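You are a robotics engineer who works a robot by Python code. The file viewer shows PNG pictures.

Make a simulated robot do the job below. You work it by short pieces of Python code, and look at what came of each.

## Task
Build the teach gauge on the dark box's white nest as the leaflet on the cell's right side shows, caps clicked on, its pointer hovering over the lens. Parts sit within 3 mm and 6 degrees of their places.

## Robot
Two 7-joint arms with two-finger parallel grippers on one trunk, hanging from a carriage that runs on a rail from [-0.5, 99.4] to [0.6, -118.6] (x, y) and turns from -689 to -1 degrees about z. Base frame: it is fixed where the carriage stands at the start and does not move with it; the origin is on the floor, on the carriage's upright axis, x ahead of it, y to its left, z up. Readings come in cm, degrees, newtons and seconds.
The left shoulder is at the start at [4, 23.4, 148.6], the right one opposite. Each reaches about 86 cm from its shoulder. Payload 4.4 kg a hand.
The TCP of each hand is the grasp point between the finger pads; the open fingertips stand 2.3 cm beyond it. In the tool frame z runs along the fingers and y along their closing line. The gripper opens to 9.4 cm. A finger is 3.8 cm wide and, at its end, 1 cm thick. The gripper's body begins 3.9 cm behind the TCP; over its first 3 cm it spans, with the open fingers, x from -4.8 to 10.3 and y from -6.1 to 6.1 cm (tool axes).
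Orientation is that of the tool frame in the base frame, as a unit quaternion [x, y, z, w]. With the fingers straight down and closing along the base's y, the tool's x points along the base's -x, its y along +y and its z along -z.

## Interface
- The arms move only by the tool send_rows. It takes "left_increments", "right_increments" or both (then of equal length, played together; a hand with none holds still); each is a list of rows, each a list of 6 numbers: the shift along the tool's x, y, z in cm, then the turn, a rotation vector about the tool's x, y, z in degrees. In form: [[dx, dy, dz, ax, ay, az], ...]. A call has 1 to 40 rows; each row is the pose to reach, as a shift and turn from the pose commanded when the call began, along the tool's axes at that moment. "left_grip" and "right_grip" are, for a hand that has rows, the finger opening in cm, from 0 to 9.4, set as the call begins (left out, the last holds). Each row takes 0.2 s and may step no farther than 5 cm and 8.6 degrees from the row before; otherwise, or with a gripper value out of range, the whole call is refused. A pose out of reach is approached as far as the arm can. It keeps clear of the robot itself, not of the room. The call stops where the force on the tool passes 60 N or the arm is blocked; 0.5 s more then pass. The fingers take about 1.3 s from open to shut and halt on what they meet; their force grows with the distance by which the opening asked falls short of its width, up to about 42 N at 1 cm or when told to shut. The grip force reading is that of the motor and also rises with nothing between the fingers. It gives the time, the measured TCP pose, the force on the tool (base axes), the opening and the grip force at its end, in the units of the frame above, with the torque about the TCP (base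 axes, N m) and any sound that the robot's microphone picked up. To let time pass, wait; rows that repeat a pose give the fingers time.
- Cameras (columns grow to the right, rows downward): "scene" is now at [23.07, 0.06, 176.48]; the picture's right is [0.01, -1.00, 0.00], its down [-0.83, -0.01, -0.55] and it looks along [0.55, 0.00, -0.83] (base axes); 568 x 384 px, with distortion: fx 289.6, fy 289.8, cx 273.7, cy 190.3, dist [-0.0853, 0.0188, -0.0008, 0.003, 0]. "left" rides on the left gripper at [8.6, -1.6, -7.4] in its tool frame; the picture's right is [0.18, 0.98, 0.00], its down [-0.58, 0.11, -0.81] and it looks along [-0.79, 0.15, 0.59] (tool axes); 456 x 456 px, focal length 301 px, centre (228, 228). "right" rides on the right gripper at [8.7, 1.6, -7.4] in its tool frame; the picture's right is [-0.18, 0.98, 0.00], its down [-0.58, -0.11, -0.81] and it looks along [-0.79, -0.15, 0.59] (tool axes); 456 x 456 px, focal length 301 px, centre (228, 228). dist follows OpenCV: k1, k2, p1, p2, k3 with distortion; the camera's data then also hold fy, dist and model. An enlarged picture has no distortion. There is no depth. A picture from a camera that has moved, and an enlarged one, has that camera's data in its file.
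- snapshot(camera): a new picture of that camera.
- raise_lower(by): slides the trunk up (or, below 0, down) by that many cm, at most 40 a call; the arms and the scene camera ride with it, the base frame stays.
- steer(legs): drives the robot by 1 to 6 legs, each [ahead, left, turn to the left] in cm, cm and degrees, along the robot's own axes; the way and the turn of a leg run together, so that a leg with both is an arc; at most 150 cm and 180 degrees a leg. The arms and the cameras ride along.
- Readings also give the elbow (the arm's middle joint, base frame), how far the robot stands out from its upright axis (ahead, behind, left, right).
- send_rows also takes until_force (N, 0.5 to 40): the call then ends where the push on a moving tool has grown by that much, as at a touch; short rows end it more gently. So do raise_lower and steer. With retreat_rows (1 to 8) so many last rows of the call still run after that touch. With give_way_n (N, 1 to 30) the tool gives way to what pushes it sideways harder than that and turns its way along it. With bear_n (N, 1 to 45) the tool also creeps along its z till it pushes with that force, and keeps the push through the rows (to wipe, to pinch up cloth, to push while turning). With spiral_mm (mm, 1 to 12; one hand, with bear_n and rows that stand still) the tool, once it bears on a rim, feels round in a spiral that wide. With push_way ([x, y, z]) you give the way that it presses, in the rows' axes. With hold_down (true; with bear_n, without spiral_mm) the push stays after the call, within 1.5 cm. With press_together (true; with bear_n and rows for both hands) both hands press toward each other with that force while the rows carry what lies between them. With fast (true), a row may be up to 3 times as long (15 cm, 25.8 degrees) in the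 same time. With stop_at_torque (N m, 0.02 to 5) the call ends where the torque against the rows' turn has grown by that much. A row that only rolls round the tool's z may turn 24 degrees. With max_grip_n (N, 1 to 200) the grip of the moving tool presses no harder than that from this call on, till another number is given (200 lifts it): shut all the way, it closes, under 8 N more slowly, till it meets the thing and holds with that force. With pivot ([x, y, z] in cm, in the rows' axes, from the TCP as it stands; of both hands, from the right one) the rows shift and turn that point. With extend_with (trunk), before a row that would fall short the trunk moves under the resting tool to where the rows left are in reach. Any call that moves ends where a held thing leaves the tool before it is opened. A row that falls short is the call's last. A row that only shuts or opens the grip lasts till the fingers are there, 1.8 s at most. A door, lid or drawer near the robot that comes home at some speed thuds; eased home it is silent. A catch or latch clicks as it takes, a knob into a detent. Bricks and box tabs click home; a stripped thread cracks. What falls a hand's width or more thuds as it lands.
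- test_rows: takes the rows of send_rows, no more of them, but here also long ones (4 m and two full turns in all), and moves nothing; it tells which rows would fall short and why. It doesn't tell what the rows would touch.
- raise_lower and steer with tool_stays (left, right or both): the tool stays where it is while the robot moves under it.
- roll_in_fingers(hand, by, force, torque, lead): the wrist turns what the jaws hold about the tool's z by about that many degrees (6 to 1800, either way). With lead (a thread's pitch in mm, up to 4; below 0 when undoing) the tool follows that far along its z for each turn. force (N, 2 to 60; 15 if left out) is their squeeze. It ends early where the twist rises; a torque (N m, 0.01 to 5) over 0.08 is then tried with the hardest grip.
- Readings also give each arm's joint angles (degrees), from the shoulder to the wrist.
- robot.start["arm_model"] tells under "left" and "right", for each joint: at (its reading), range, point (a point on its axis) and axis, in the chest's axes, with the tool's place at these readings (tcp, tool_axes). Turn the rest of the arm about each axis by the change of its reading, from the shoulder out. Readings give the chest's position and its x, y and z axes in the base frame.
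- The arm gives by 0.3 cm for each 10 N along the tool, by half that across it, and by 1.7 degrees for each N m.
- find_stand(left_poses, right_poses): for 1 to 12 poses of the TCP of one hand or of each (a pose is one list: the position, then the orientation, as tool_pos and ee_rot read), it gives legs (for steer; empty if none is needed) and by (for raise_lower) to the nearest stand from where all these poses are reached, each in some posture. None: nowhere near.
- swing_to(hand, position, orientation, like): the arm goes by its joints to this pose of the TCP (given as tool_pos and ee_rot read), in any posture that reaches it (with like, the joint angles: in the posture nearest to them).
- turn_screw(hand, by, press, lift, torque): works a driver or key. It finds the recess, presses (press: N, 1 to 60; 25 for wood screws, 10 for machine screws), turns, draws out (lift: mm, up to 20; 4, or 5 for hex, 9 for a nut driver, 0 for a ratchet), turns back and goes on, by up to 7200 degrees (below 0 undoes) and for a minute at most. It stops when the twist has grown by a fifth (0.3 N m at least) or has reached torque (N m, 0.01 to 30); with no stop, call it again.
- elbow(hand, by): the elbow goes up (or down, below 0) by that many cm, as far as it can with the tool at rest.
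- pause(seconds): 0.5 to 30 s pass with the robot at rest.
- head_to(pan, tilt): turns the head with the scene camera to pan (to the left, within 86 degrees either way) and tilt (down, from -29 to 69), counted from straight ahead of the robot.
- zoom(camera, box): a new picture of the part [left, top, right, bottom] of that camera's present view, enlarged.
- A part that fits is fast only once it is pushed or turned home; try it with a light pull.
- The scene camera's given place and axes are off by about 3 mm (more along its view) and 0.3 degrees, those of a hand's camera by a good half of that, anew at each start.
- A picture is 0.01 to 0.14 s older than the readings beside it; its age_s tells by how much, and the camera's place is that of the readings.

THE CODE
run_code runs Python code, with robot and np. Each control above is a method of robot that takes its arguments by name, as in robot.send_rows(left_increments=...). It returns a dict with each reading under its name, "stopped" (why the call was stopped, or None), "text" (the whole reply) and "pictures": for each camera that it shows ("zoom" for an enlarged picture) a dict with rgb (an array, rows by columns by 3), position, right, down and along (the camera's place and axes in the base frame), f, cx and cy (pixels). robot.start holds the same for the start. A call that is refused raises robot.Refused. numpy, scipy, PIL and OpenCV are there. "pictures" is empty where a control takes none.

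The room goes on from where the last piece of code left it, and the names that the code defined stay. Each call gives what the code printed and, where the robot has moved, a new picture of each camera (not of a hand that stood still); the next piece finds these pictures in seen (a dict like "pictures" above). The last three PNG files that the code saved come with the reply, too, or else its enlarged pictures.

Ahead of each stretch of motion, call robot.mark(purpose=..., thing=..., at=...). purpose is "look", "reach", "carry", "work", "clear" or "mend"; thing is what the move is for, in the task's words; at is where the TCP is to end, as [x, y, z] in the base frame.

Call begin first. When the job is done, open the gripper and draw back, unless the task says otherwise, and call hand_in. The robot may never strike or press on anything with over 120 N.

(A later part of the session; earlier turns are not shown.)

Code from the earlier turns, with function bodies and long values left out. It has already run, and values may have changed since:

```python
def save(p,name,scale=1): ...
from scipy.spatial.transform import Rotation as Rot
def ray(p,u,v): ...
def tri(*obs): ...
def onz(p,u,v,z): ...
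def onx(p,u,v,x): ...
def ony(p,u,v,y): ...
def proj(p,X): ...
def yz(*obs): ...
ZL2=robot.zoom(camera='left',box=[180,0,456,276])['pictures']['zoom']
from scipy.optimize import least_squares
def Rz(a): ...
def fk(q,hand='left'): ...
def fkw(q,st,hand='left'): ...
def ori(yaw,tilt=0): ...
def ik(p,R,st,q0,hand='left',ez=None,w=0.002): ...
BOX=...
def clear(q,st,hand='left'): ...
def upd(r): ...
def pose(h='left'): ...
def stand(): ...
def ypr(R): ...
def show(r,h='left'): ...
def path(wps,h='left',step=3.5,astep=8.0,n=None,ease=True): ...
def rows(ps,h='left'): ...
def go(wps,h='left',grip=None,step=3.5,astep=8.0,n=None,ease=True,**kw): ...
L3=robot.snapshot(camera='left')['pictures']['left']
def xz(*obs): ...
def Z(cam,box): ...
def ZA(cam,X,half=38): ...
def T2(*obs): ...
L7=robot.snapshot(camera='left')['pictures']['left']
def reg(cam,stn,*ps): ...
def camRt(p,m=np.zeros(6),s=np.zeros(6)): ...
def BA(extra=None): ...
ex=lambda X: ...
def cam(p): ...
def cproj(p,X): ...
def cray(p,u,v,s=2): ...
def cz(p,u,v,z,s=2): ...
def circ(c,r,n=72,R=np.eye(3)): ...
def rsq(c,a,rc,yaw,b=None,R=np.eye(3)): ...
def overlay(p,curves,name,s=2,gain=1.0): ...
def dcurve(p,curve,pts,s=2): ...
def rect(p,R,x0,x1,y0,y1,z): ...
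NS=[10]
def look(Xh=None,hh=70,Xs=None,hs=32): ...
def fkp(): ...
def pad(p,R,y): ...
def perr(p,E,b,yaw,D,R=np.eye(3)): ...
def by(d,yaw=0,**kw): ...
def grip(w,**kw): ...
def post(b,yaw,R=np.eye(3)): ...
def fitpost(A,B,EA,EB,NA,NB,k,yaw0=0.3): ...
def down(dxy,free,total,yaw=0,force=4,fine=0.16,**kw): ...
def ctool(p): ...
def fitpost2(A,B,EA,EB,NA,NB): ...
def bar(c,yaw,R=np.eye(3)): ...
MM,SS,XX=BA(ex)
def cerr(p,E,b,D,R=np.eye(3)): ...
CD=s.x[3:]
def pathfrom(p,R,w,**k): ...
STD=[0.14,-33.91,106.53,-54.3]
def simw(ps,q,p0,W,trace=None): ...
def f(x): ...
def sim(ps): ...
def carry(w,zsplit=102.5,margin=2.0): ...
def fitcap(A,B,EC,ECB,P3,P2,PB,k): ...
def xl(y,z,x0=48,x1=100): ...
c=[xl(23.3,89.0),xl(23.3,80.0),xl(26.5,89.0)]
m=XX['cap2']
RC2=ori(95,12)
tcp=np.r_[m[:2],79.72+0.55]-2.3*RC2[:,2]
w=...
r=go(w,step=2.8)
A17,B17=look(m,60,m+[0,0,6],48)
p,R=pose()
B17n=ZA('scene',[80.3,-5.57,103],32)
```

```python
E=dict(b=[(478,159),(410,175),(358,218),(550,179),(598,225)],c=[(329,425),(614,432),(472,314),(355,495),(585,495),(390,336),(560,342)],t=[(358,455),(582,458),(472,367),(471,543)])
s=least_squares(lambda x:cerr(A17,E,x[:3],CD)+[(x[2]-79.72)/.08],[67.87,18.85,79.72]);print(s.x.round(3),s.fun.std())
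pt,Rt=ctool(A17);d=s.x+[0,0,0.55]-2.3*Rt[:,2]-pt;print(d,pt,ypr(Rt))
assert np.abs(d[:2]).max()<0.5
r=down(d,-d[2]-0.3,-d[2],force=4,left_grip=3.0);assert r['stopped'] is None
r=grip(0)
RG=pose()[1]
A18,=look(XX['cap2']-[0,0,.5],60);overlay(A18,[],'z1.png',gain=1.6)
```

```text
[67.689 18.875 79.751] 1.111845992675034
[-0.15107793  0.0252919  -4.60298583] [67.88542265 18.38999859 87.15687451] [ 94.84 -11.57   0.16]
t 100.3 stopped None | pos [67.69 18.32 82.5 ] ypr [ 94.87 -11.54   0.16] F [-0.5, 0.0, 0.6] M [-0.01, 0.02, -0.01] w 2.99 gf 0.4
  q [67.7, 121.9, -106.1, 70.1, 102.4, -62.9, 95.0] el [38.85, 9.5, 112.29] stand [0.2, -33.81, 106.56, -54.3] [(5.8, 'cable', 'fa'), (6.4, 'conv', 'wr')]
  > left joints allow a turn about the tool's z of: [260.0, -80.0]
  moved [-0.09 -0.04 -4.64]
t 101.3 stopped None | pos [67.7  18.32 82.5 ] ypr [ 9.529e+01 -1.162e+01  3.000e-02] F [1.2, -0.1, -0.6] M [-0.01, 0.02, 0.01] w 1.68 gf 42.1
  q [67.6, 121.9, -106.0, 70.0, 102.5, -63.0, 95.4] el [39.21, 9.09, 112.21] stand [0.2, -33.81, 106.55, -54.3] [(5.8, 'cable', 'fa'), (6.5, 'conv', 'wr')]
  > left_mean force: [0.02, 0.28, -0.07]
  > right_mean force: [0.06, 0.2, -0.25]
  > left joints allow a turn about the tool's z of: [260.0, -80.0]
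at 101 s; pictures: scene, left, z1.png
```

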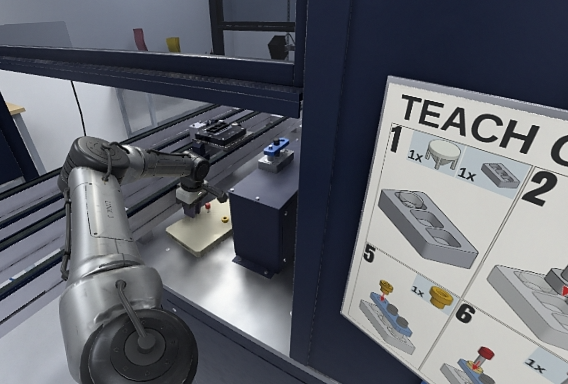

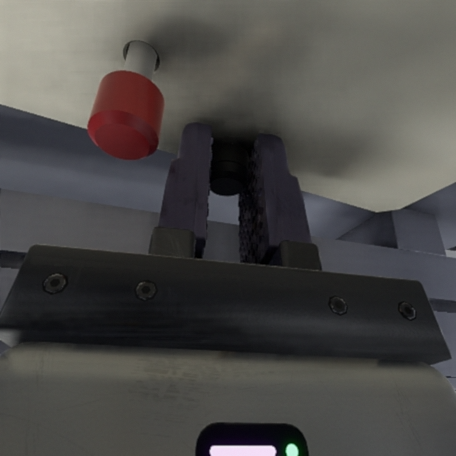

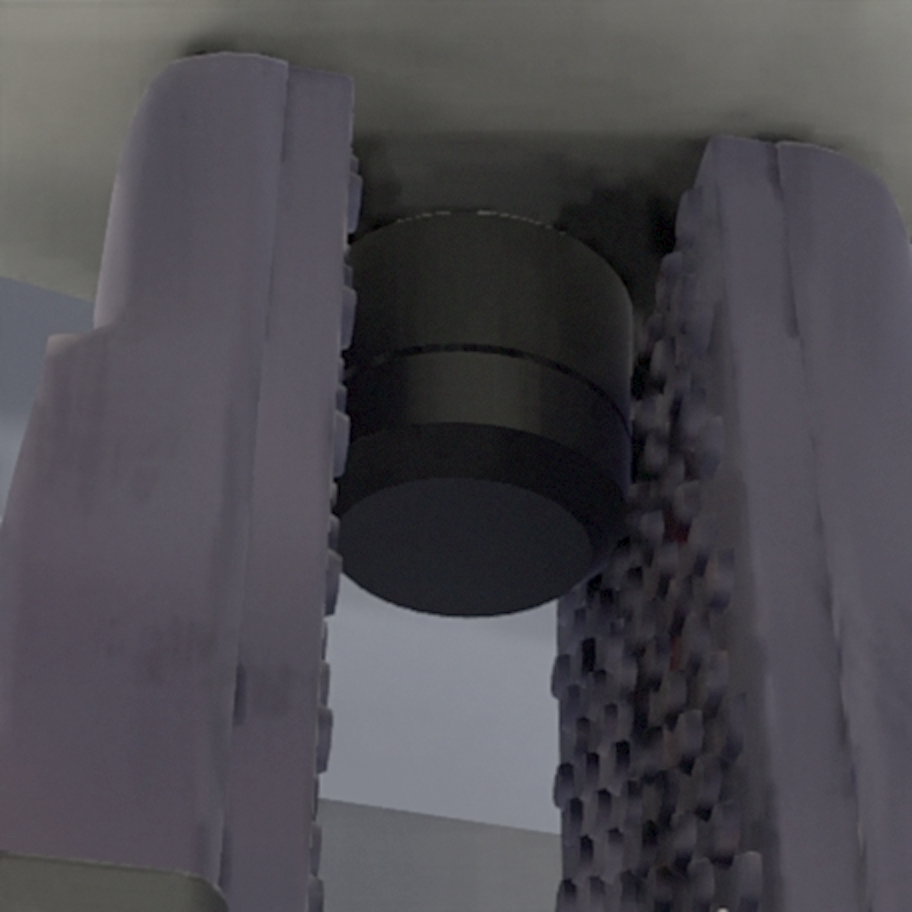

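```python
TL=11.6;R3=ori(0.5,TL);t3=np.array([77.25,-5.6,105.72+0.75+0.55])-2.3*R3[:,2];print(t3)
robot.mark(purpose='carry',thing='second cap onto the near post',at=[float(t3[0]),float(t3[1]),107.5])
p=pose()[0]
w=[([p[0],p[1]-0.2,88],None),([70.5,13.5,97],ori(62,TL)),([75.3,2.5,107.8],ori(18,TL)),(t3,R3)]
print(robot.test_rows(left_increments=rows(path(w,step=2.8)))['text']);sim(path(w,step=2.8))
r=carry(w,zsplit=99,margin=3.0)
A19,B19=look([77.3,-5.55,106.1],85,[80.3,-5.57,103],32)
overlay(A19,[],'z1.png',gain=1.5);overlay(B19,[],'z2.png',gain=1.5)
```

```text
[ 76.78753839  -5.60403584 109.27302307]
every row is in reach
pred q [ 46.1 118.7 -44.4  78.7 103.4 -88.2  24. ] el [ 43.2   4.4 119.3] worst (1.0, 'bar', 'el')
t 103.7 stopped None | pos [ 71.88  10.68 100.93] ypr [ 47.83 -12.03  -0.06] F [0.9, 1.0, -0.4] M [-0.01, -0.01, 0.02] w 1.68 gf 41.7
  q [57.8, 127.9, -72.8, 77.8, 100.8, -78.6, 55.3] el [36.82, 8.96, 118.53] stand [0.17, -33.81, 106.55, -54.3] [(3.8, 'bar', 'fa'), (7.8, 'cable', 'fa')]
  > left joints allow a turn about the tool's z of: [220.0, -120.0]
rest worst (0.9, 'bar', 'el')
t 104.4 stopped None | pos [ 71.91  10.66 100.97] ypr [ 47.84 -11.99  -0.17] F [-1.0, 0.3, 0.1] M [-0.01, -0.04, 0.0] w 1.68 gf 41.8
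  q [67.4, 126.1, -72.0, 77.7, 93.1, -85.4, 56.2] el [36.83, 9.78, 115.14] stand [0.19, -33.82, 106.55, -54.3] [(6.4, 'bar', 'fa'), (6.8, 'cable', 'fa')]
t 106.4 stopped None | pos [ 76.91  -5.63 109.28] ypr [  0.45 -11.14   0.07] F [0.6, 0.3, 0.1] M [0.02, 0.01, -0.01] w 1.68 gf 42.3
  q [58.3, 112.7, -44.6, 78.3, 93.6, -97.7, 25.2] el [44.68, 4.78, 114.96] stand [0.13, -33.91, 106.43, -54.3] [(4.5, 'bar', 'fa'), (11.3, 'cable', 'el')]
  > left joints allow a turn about the tool's z of: [190.0, -150.0]
at 106 s; pictures: scene, left, z1.png, z2.png
```

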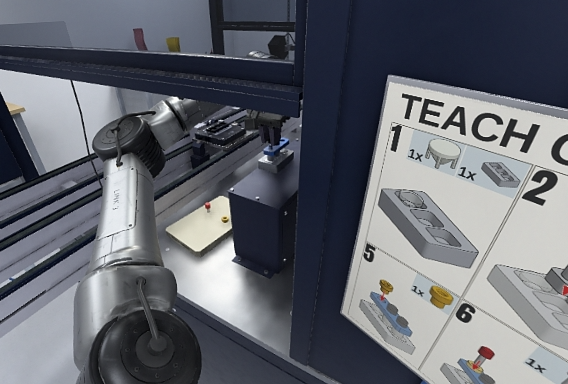

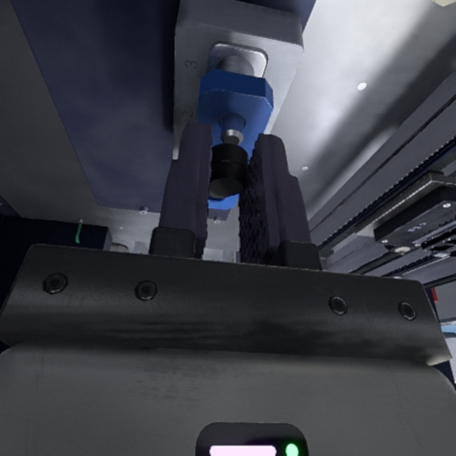

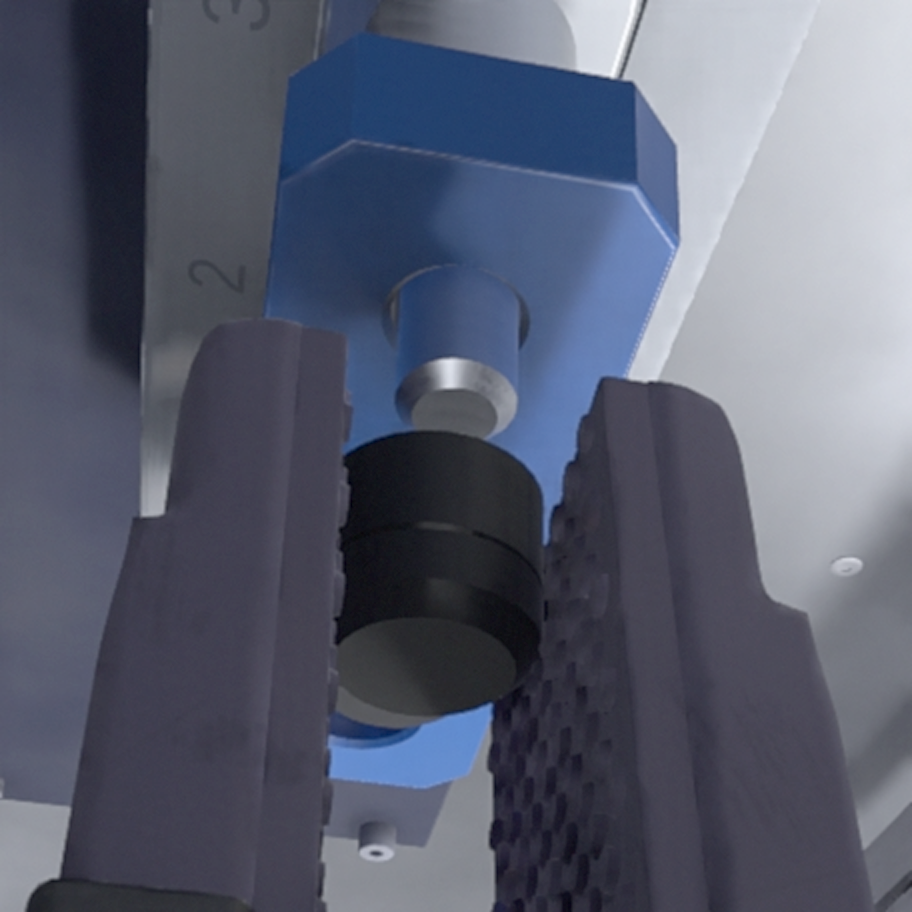

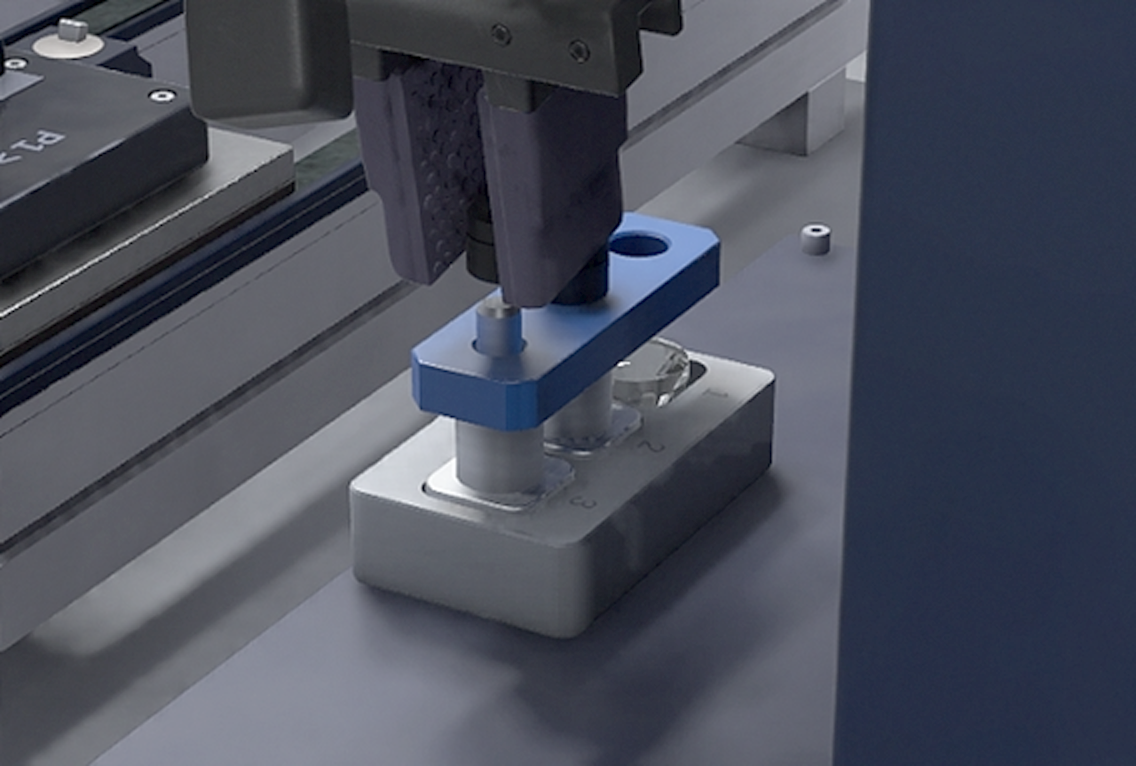

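```python
BARC=np.array([[4.38,-1.59,0],[4.88,-1.09,0],[4.88,1.09,0],[4.38,1.59,0],[-4.38,1.59,0],[-4.88,1.09,0],[-4.88,-1.09,0],[-4.38,-1.59,0]])
EC=dict(b=[(437,430),(385,437),(350,453),(490,441),(530,470)],c=[(432,577),(375,586),(495,592)],t=[(428,617),(337,662),(516,670),(425,715),(370,627),(365,702),(485,703)])
ECB=dict(b=[(468,268),(480,278),(497,282)])
A,B=A19,B19;pt,Rt=ctool(A);capz=pt[2]-2.3*.98-.55
def f(x):
    SS[B['stn']]=np.r_[x[:3],0,0,0];p3=x[3:6];M=Rot.from_rotvec(np.radians([x[9],x[10],0])).as_matrix()
    e=cerr(A,EC,x[6:9],CD,M)+cerr(B,ECB,x[6:9],CD,M)
    e+=list(dcurve(A,circ(p3,.355),[(412,413),(498,416),(456,388)]))+list(dcurve(A,circ(p3-[0,0,.157],.501),[(395,399),(518,402),(457,358)]))
    e+=list(cproj(B,p3)[0]*2-[499,303])
    c=np.r_[x[11:13],x[5]-1.0];Mb=Rz(x[13])
    for k,uv,uvb,uvs in [(6,(355,139),(362,33),(420,361)),(5,(636,185),(634,83),(505,382)),(4,(680,241),(677,146),(538,378)),(7,(279,183),(288,79),(412,346))]:
        e+=list((cproj(A,c+Mb@BARC[k])[0]*2-uv)/2)+list((cproj(A,c+Mb@BARC[k]-[0,0,1.17])[0]*2-uvb)/2)+list((cproj(B,c+Mb@BARC[k])[0]*2-uvs)/2)
    return e+list(x[:3]/.15)+[x[9]/.5,(x[10]-.4)/.5,(x[8]-capz)/.08]
s=least_squares(f,np.r_[0,0,0,77.3,-5.5,105.7,77.3,-5.5,capz,0,0,80.5,-5.4,1.5]);x=s.x;f(x)
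d=x[3:6]-x[6:9];print(x.round(3).tolist(),s.fun.std(),np.abs(s.fun).max(),d,capz)
```

```text
[-1.305, -0.884, 0.441, 77.477, -5.439, 105.558, 77.613, -5.579, 106.387, -0.592, 0.481, 80.653, -5.657, -2.115] 14.61597877035827 61.04634546836465 [-0.13544824  0.13967588 -0.82879026] 106.38125678197417
at 106 s; pictures: none, as the robot has not moved
```

```python
def f(x):
    SS[B['stn']]=np.r_[x[:3],0,0,0];p3=x[3:6];M=Rot.from_rotvec(np.radians([x[9],x[10],0])).as_matrix()
    e=cerr(A,EC,x[6:9],CD,M)+cerr(B,ECB,x[6:9],CD,M)
    e+=list(dcurve(A,circ(p3,.355),[(412,413),(498,416),(456,388)]))+list(dcurve(A,circ(p3-[0,0,.157],.501),[(395,399),(518,402),(457,358)]))
    e+=list(cproj(B,p3)[0]*2-[499,303])
    c=np.r_[x[11:13],x[5]-1.0];Mb=Rz(x[13])
    for k,uv,uvb,uvs in [(6,(355,139),(362,33),(505,382)),(5,(636,185),(634,83),(420,361)),(4,(680,241),(677,146),(412,346)),(7,(279,183),(288,79),(538,378))]:
        e+=list((cproj(A,c+Mb@BARC[k])[0]*2-uv)/2)+list((cproj(A,c+Mb@BARC[k]-[0,0,1.17])[0]*2-uvb)/2)+list((cproj(B,c+Mb@BARC[k])[0]*2-uvs)/2)
    return e+list(x[:3]/.15)+[x[9]/.5,(x[10]-.4)/.5,(x[8]-capz)/.08]
s=least_squares(f,np.r_[0,0,0,77.3,-5.5,105.7,77.3,-5.5,capz,0,0,80.5,-5.4,1.5]);x=s.x;f(x)
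d=x[3:6]-x[6:9];print(x.round(3).tolist(),s.fun.std(),np.abs(s.fun).max(),d,capz)
```

```text
[-0.05, -0.078, -0.202, 77.393, -5.454, 105.638, 77.604, -5.579, 106.394, -0.532, 0.493, 80.587, -5.391, 1.454] 0.9452699908973362 2.6746922426495985 [-0.21130739  0.12451757 -0.75562232] 106.38125678197417
at 106 s; pictures: none, as the robot has not moved
```

```python
robot.mark(purpose='work',thing='second cap: press home',at=[76.7,-5.5,107.5])
p,R=pose();print(fkp())
ps=[(p+np.r_[d[:2]*t,-z],R) for t,z in [(.6,.12),(1,.28),(1,.45)]+[(1,z) for z in np.linspace(.62,0.756+1.0+0.38,10)]]
r=robot.send_rows(left_increments=rows(ps),until_force=14);show(r);print(fkp(),pose()[0]-p)
A20,B20=look([77.3,-5.55,105.3],85,[80.3,-5.57,103],32)
overlay(A20,[],'z1.png',gain=1.5);overlay(B20,[],'z2.png',gain=1.5)
```

```text
[ 77.02  -5.87 109.37]
t 109.2 stopped None | pos [ 76.77  -5.57 107.54] ypr [  0.48 -11.25  -0.16] F [-1.2, 0.0, 9.0] M [-0.04, -0.04, 0.0] w 1.68 gf 42.3
  q [60.2, 113.7, -49.2, 80.3, 94.6, -94.6, 25.8] el [44.22, 5.4, 114.84] stand [0.24, -33.7, 106.41, -54.3] [(5.1, 'bar', 'fa'), (10.6, 'cable', 'el')]
  > left joints allow a turn about the tool's z of: [190.0, -140.0]
  > heard: snap
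[ 76.84  -5.82 107.62] [-0.14  0.06 -1.74]
at 109 s; pictures: scene, left, z1.png, z2.png
```

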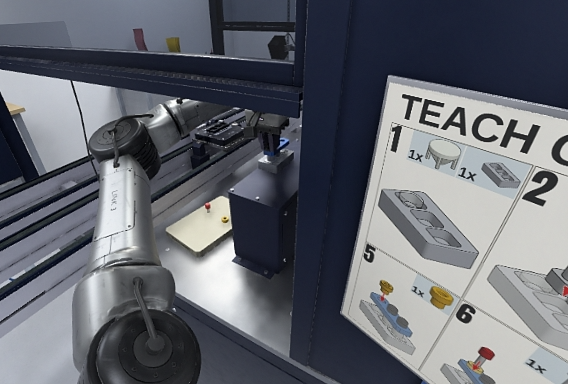

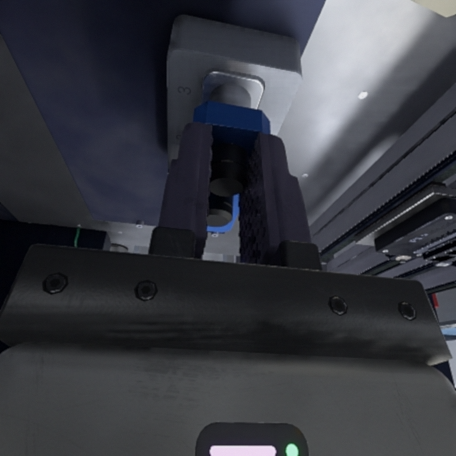

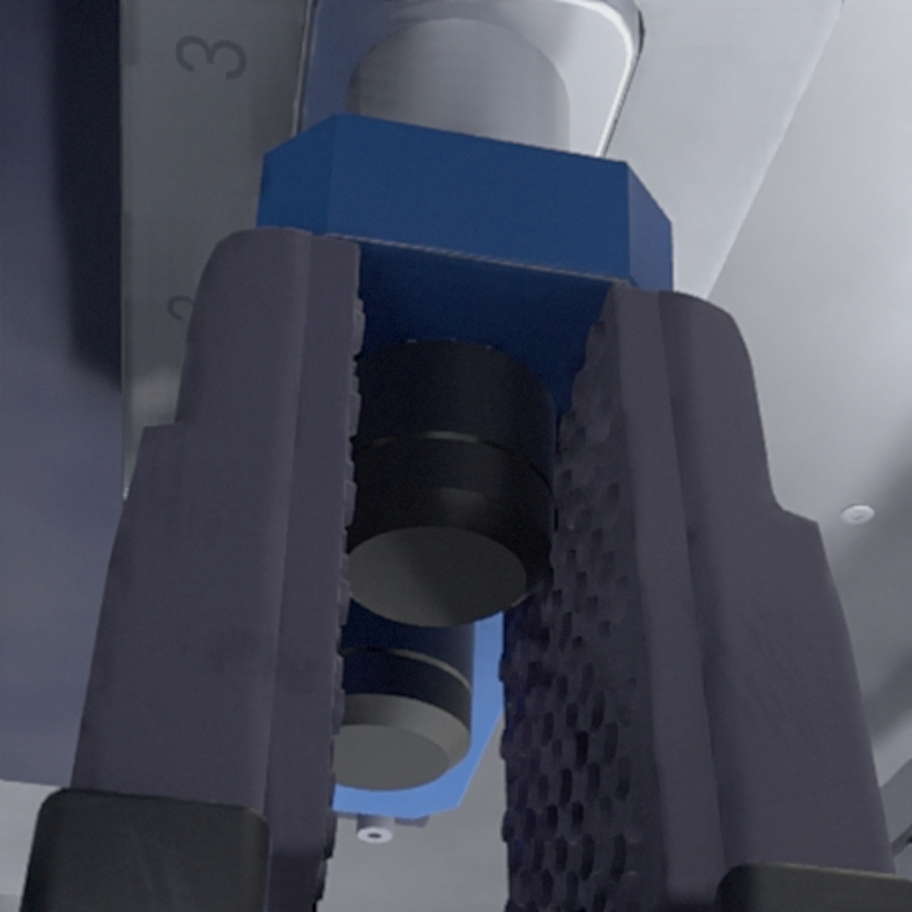

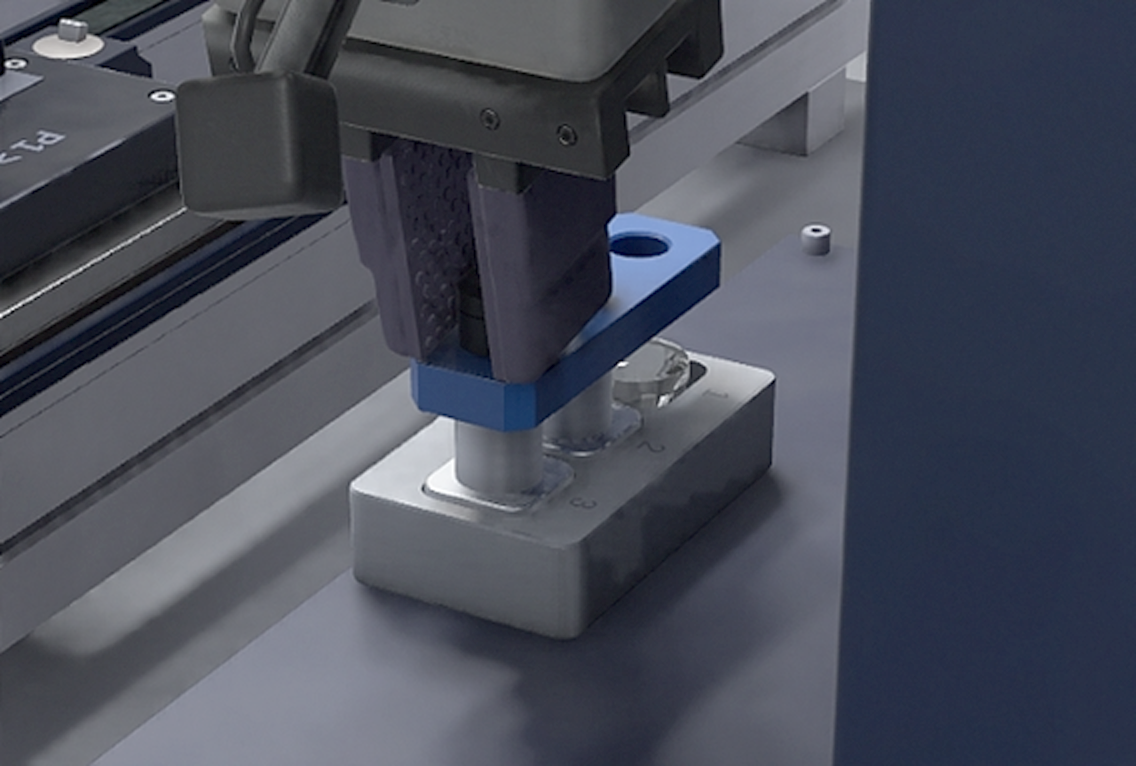

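```python
robot.mark(purpose='work',thing='second cap: light pull',at=[76.75,-5.55,107.7])
r=by([0,0,0.62],n=3,ease=False);print(fkp())
B21,=look(None,0,[80.3,-5.57,103],32)
im=np.hstack([B20['rgb'][100:330,160:400],B21['rgb'][100:330,160:400]]);save({'rgb':255*(im/255.)**(1/1.4)},'z2.png',3)
```

```text
t 110.6 stopped None | pos [ 76.88  -5.52 107.72] ypr [  0.47 -11.25  -0.05] F [0.6, 1.0, -2.8] M [0.01, 0.03, 0.01] w 1.68 gf 41.8
  q [60.0, 113.6, -48.7, 80.1, 94.4, -94.9, 25.8] el [44.29, 5.42, 114.79] stand [0.19, -33.91, 106.49, -54.3] [(4.9, 'bar', 'fa'), (10.8, 'cable', 'el')]
  > left joints allow a turn about the tool's z of: [190.0, -140.0]
[ 76.88  -5.81 107.82]
at 111 s; pictures: scene, z2.png
```

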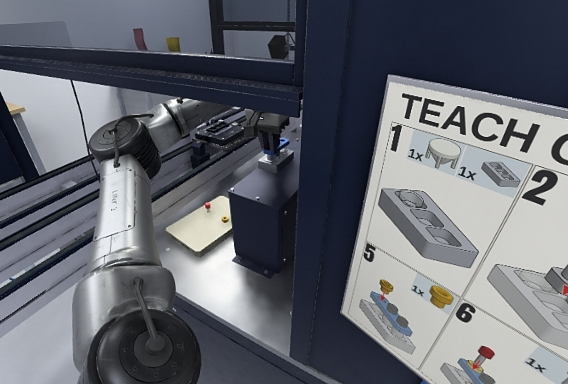

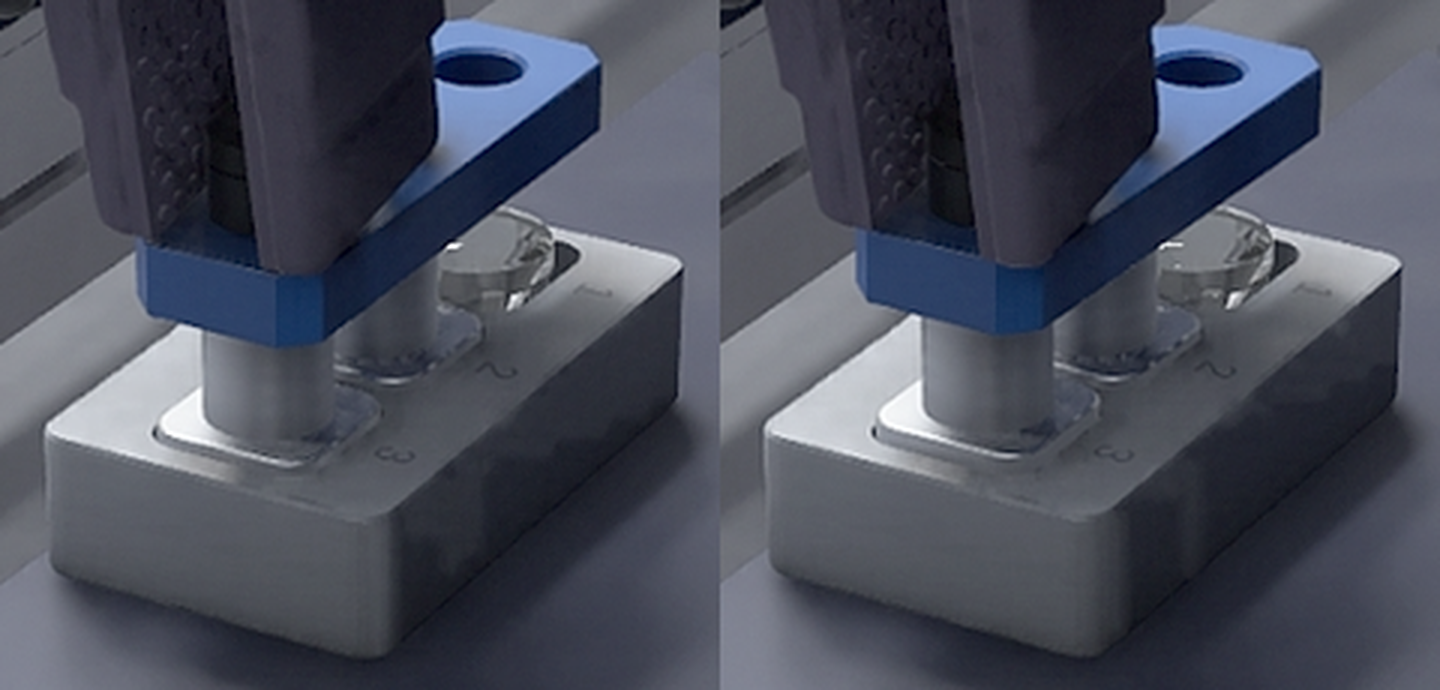

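```python
r=by([0,0,-0.35],n=2,ease=False)
robot.mark(purpose='clear',thing='second cap',at=[76.8,-5.55,109.7])
r=grip(3.8)
m=XX['ring']
robot.mark(purpose='reach',thing='yellow bush',at=[float(m[0]),float(m[1]),82.6])
p=pose()[0]
w=[([p[0],p[1],109.55],None),([76.6,-3.3,109.7],ori(0,11)),([75.6,2.5,107.8],ori(0,9)),([72,6.8,97],ori(0,3)),([m[0],m[1],86],ori(0))]
print(robot.test_rows(left_increments=rows(path(w,step=2.8)))['text']);sim(path(w,step=2.8))
print(np.array([p for p,_ in path(w,step=2.8)])[:5].round(2))
r=go(w,step=2.8)
A22,B22=look(m,60,m+[0,0,1.5],32)
B22n=ZA('scene',[80.3,-5.57,103],32)
save(A22,'z1.png',2);save(B22,'z2.png',2);save(B22n,'z3.png',2)
```

```text
t 111.4 stopped None | pos [ 76.86  -5.47 107.54] ypr [  0.45 -11.36   0.07] F [-0.4, 0.1, 2.2] M [0.05, 0.02, -0.03] w 1.68 gf 41.8
  q [60.2, 113.8, -49.3, 80.4, 94.5, -94.4, 25.8] el [43.85, 5.29, 114.83] stand [0.23, -33.9, 106.5, -54.3] [(5.0, 'bar', 'fa'), (10.7, 'cable', 'el')]
  > left joints allow a turn about the tool's z of: [190.0, -140.0]
t 112.4 stopped None | pos [ 76.86  -5.5  107.29] ypr [  0.45 -11.25   0.07] F [-0.3, 1.0, 0.1] M [0.0, 0.0, -0.03] w 3.74 gf 0.0
  q [60.2, 113.8, -49.4, 80.4, 94.5, -94.4, 25.8] el [43.85, 5.29, 114.83] stand [0.21, -33.9, 106.49, -54.3] [(5.0, 'bar', 'fa'), (10.7, 'cable', 'el')]
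  > left_mean force: [-0.37, -0.15, 1.2]
  > right_mean force: [0.4, -0.27, 0.06]
  > left joints allow a turn about the tool's z of: [190.0, -140.0]
every row is in reach
pred q [ 83.8 122.5 -96.2  79.7  95.4 -79.4  10.9] el [ 38.3  10.1 108.1] worst (3.8, 'bar', 'fa')
[[ 76.86  -5.5  108.5 ]
 [ 76.85  -5.4  109.59]
 [ 76.5   -2.55 109.66]
 [ 76.11   0.2  108.99]
 [ 75.64   2.38 107.89]]
t 115.9 stopped None | pos [70.21  7.18 86.08] ypr [ 0.23 -0.23 -0.  ] F [0.9, -1.0, 0.0] M [0.0, 0.03, 0.02] w 3.74 gf 0.0
  q [76.8, 122.3, -95.2, 80.1, 100.0, -75.0, 10.6] el [38.46, 10.0, 110.44] stand [0.21, -33.91, 106.49, -54.3] [(4.4, 'box', 'wr'), (6.9, 'cable', 'fa')]
  > left joints allow a turn about the tool's z of: [180.0, -160.0]
at 116 s; pictures: scene, left, z1.png, z2.png, z3.png
```

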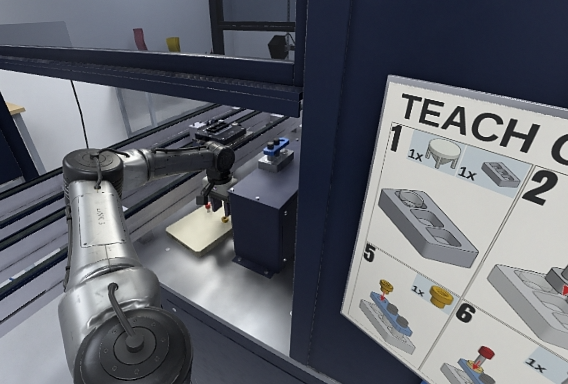

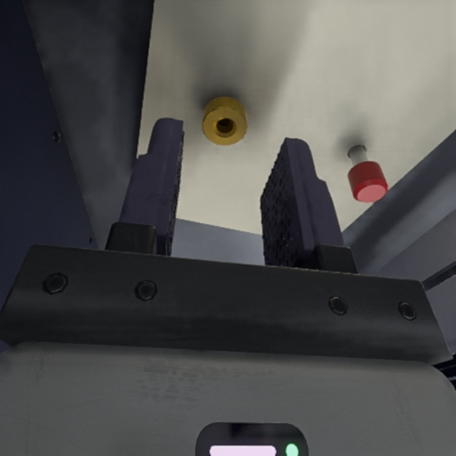

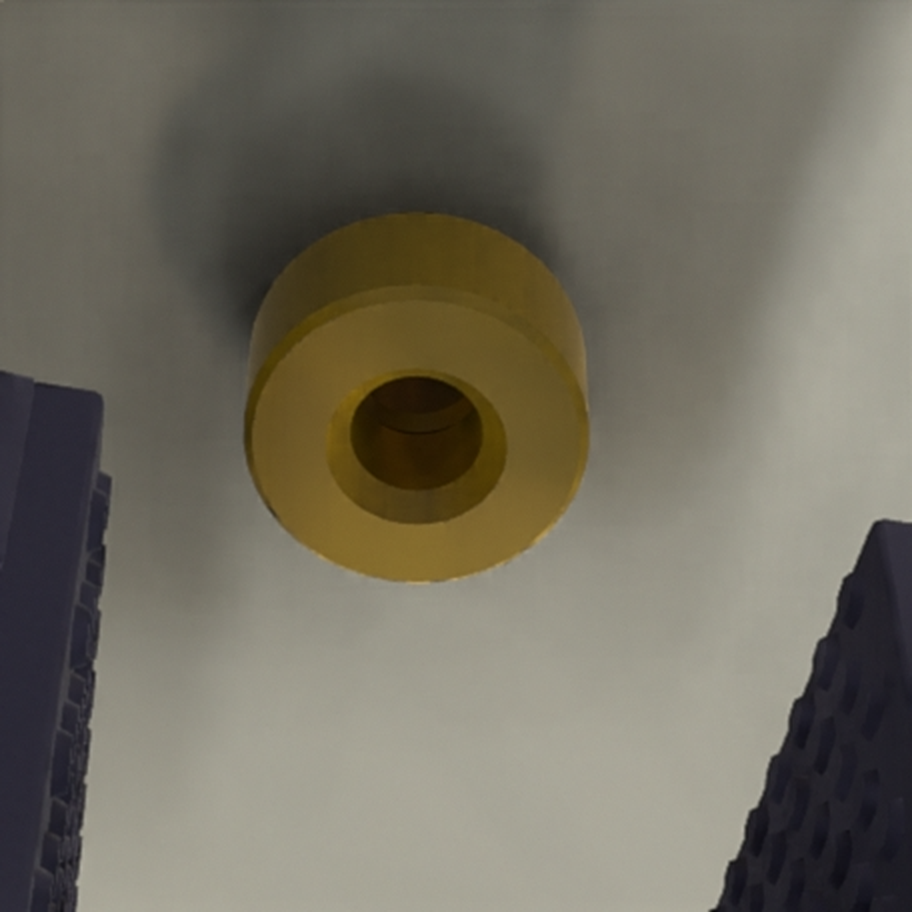

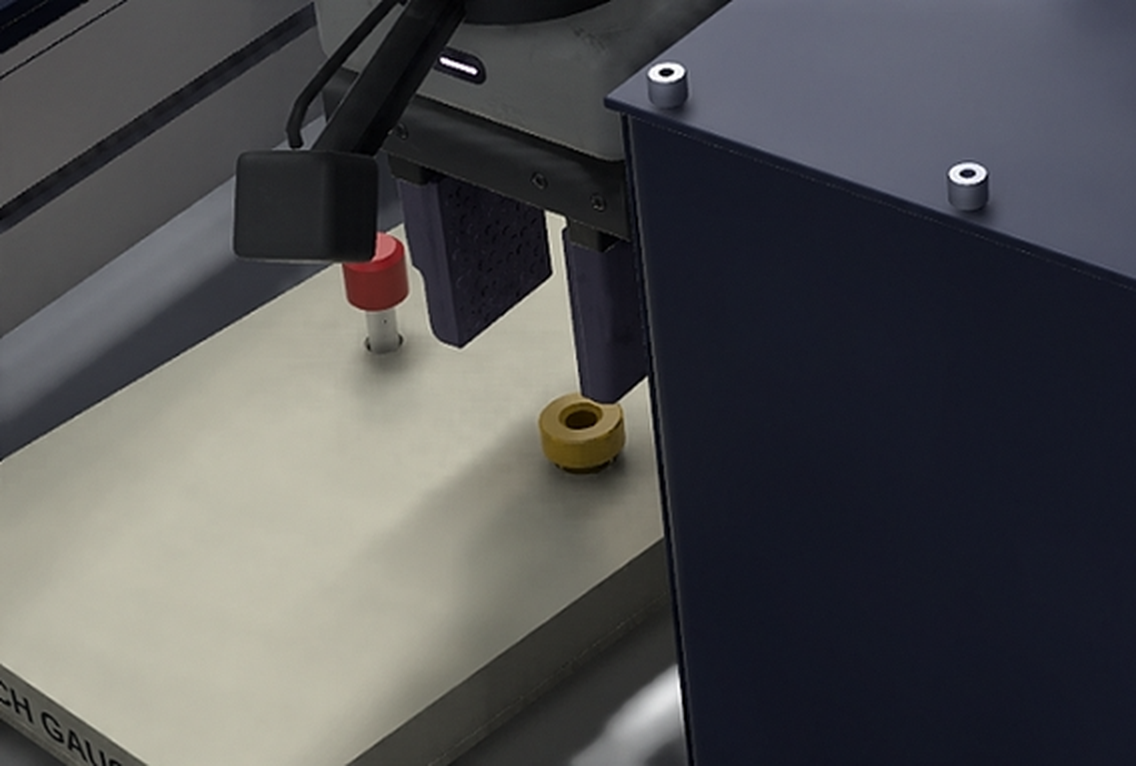

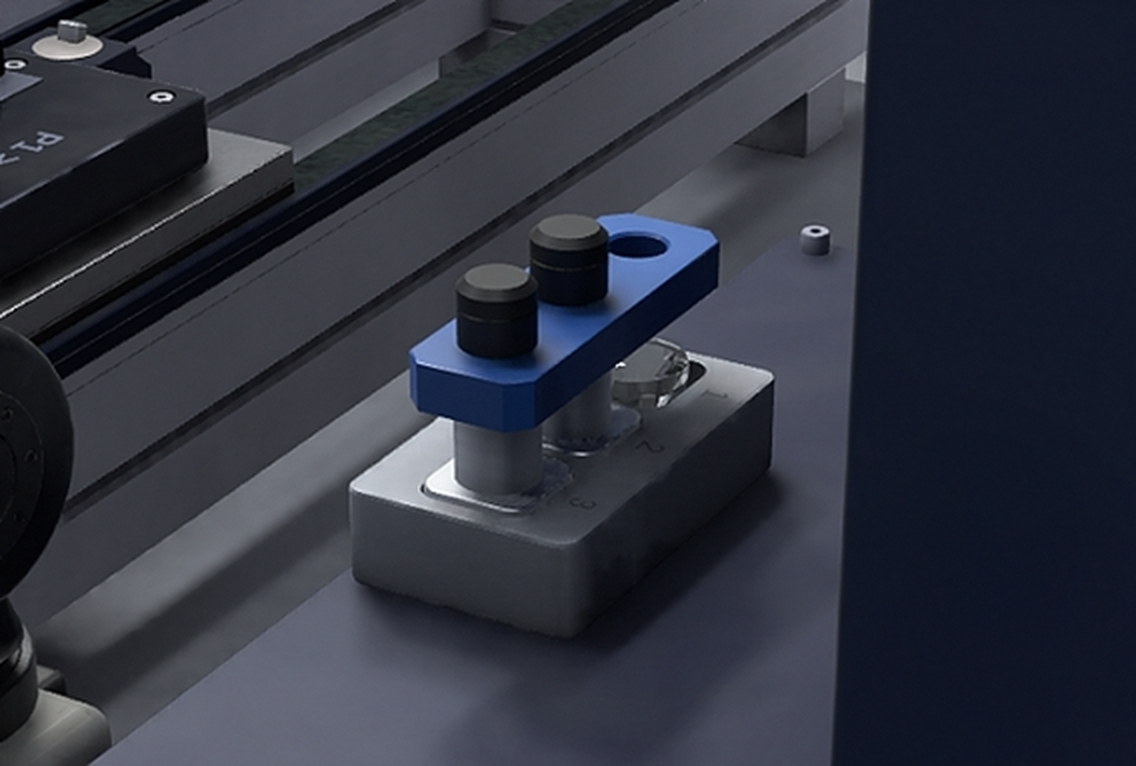

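```python
def berr(p,E,t,D,R=np.eye(3)):
    r,h,ri,rb,hi=D;t=np.array(t,float);z=R[:,2];e=[]
    C=dict(t=lambda:circ(t,r-.05,R=R),c=lambda:circ(t-z*.05,r,R=R),b=lambda:circ(t-z*h,r,R=R),i=lambda:circ(t,ri,R=R),j=lambda:circ(t-z*hi,rb,R=R))
    for k,v in E.items(): e+=list(dcurve(p,C[k](),v))
    return e
E=dict(t=[(418,299),(252,440),(583,440),(418,582),(310,550),(525,548)],c=[(244,435),(590,430),(418,285)],b=[(418,211),(330,232),(270,285),(510,235),(565,290)],i=[(328,447),(508,447),(418,369),(418,523)],j=[(351,433),(483,433),(417,376),(417,490)])
s=least_squares(lambda x:berr(A22,E,x[:3],x[3:])+[(x[2]-XX['ring'][2])/.08,(x[3]-1.1)/.02],[70.47,7.3,81,1.1,1,.57,.42,.15]);print(s.x.round(3),s.fun.std())
BD=s.x[3:];pt,Rt=ctool(A22);d=s.x[:3]+[0,0,2.36-BD[1]]-pt;print(d,pt,ypr(Rt))
assert np.abs(d[:2]).max()<0.5 and 0.7<BD[1]<1.1
A22p=ZA('left',XX['ptr']-[0,0,1.5],50);reg('left',NS[0],A22p)
r=by(d,step=1.5);assert r['stopped'] is None
r=grip(0)
A23,B23=look(m-[0,0,.3],60,m+[0,0,1.5],32);overlay(A23,[],'z1.png',gain=1.4);save(B23,'z2.png',2);save(A22p,'z3.png',2)
```

```text
[70.471  7.151 81.012  1.106  0.869  0.574  0.424  0.15 ] 0.7253940001357719
[ 0.17574897 -0.01688491 -3.62451886] [70.29478621  7.16811455 86.12727988] [ 0.27 -0.25 -0.02]
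t 118.0 stopped None | pos [70.45  7.21 82.42] ypr [ 0.23 -0.11  0.11] F [0.7, -0.1, -0.5] M [0.01, -0.03, 0.0] w 3.74 gf 0.1
  q [79.7, 120.5, -101.8, 78.6, 99.6, -70.8, 10.3] el [39.38, 9.6, 108.94] stand [0.21, -33.9, 106.48, -54.3] [(3.6, 'box', 'wr'), (7.2, 'cable', 'fa')]
  > left joints allow a turn about the tool's z of: [180.0, -160.0]
t 119.0 stopped None | pos [70.45  7.21 82.41] ypr [ 0.23 -0.11  0.11] F [-0.1, -0.1, -0.3] M [-0.03, 0.04, -0.02] w 2.08 gf 41.9
  q [79.7, 120.5, -101.8, 78.6, 99.6, -70.8, 10.3] el [39.38, 9.6, 108.94] stand [0.21, -33.9, 106.49, -54.3] [(3.6, 'box', 'wr'), (7.2, 'cable', 'fa')]
  > left_mean force: [-0.41, 0.06, 0.25]
  > right_mean force: [-0.26, 0.08, -0.04]
  > left joints allow a turn about the tool's z of: [180.0, -160.0]
at 119 s; pictures: scene, left, z1.png, z2.png, z3.png
```

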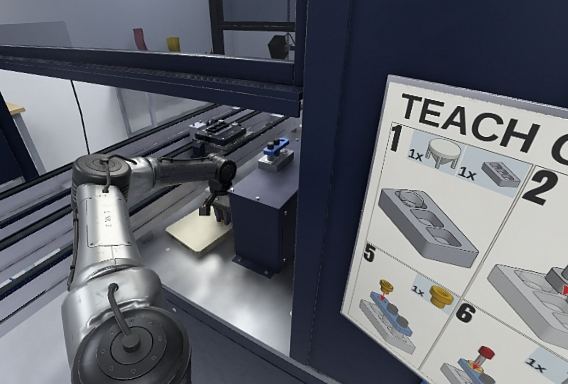

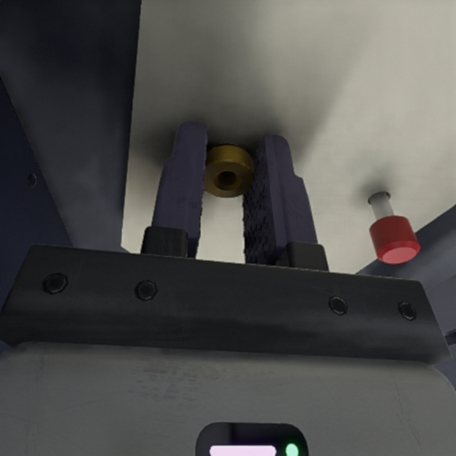

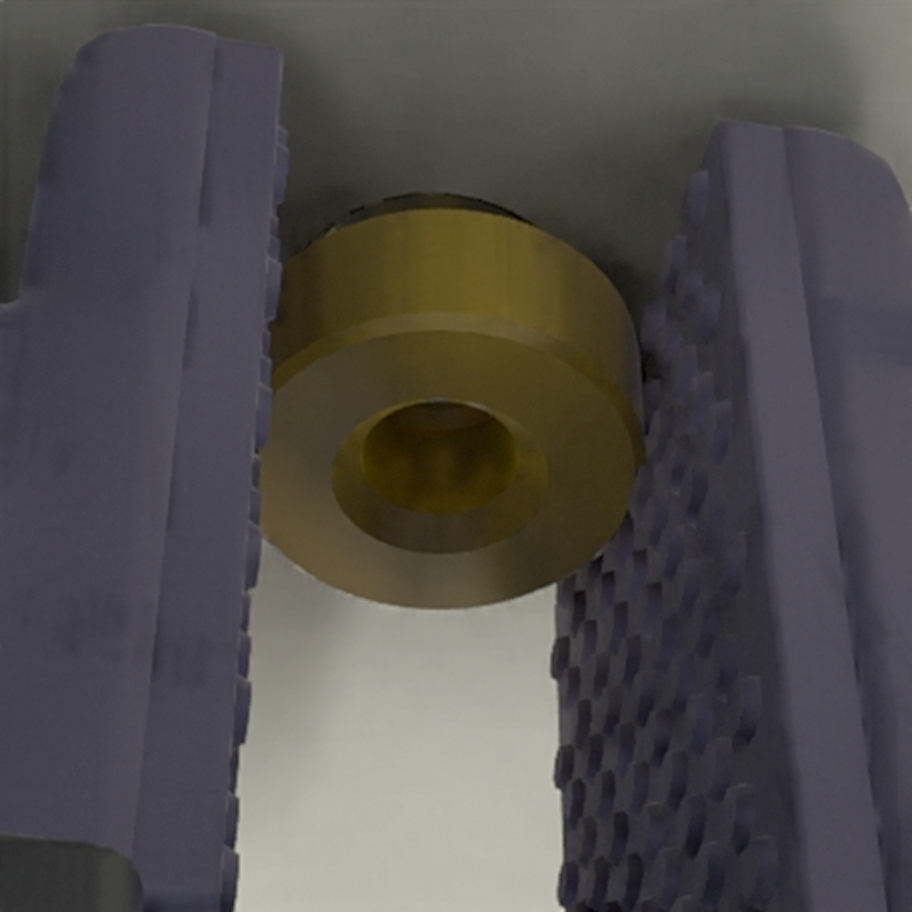

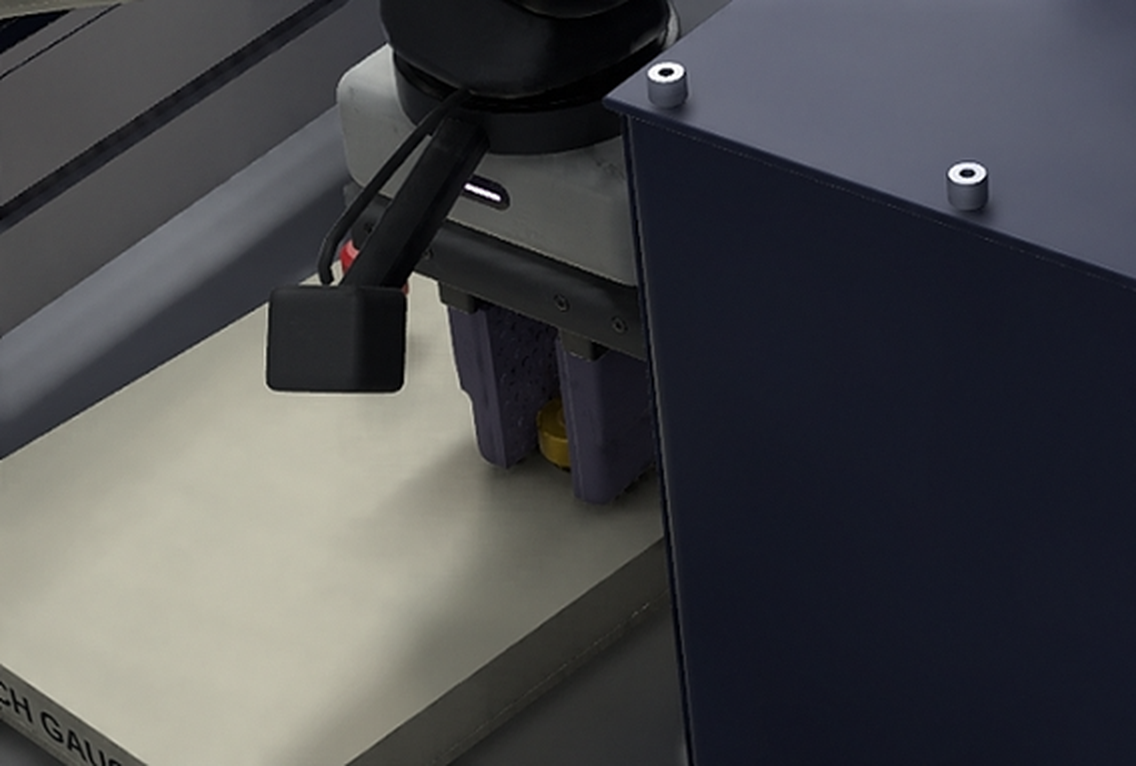

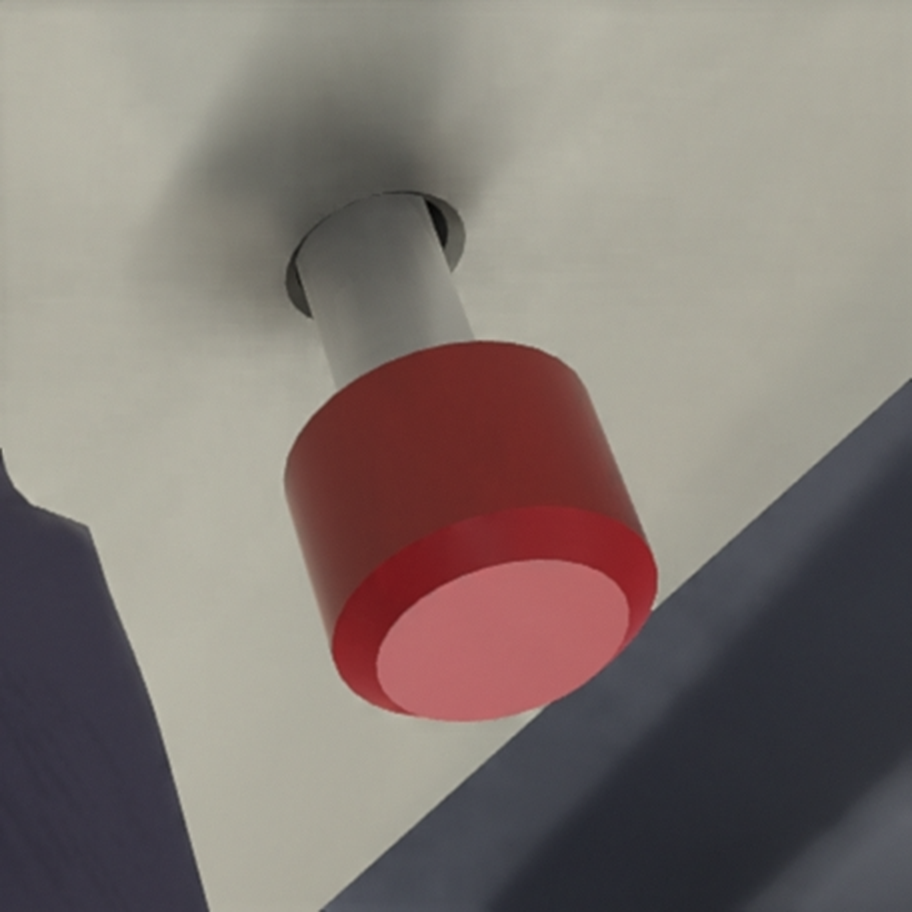

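```python
A23p=ZA('left',XX['ptr']-[0,0,1.5],50);reg('left',NS[0],A23p)
robot.mark(purpose='carry',thing='yellow bush into the bar',at=[83.7,-5.45,107.1])
p=pose()[0]
w=[([p[0],p[1],86],None),([75.5,6.3,97.5],ori(0)),([82.8,1.8,108],ori(0)),([83.7,-5.45,109.5],ori(0.5))]
print(robot.test_rows(left_increments=rows(path(w,step=2.8)))['text']);q=sim(path(w,step=2.8))
print(np.array([p for p,_ in path(w,step=2.8)])[[0,1,2,-5,-4,-3,-2,-1]].round(2))
assert fkw(q,STD)[2][3][2]<118
r=go(w,step=2.8)
A24,B24=look([83.3,-5.45,106.1],85,[80.3,-5.57,103],32)
overlay(A24,[],'z1.png',gain=1.5);overlay(B24,[],'z2.png',gain=1.5)
```

```text
every row is in reach
pred q [   1.9  103.8    8.6   42.4   91.8 -107.2    8.2] el [ 52.6  -4.6 116. ] worst (3.6, 'box', 'wr')
[[ 70.45   7.21  83.31]
 [ 70.45   7.21  85.09]
 [ 70.61   7.19  87.65]
 [ 82.69   2.06 107.83]
 [ 83.18   0.31 108.63]
 [ 83.55  -2.34 109.25]
 [ 83.68  -4.39 109.47]
 [ 83.7   -5.45 109.5 ]]
t 122.9 stopped None | pos [ 83.75  -5.29 109.61] ypr [ 0.34 -0.    0.23] F [-0.1, -0.1, 0.4] M [0.02, 0.01, 0.01] w 2.08 gf 41.3
  q [1.8, 103.9, 8.3, 42.2, 92.0, -107.0, 7.9] el [52.28, -4.67, 115.96] stand [0.11, -33.86, 106.57, -54.3] [(4.1, 'bar', 'el'), (12.4, 'leaf1', 'sh')]
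  > left joints allow a turn about the tool's z of: [180.0, -160.0]
at 123 s; pictures: scene, left, z1.png, z2.png
```

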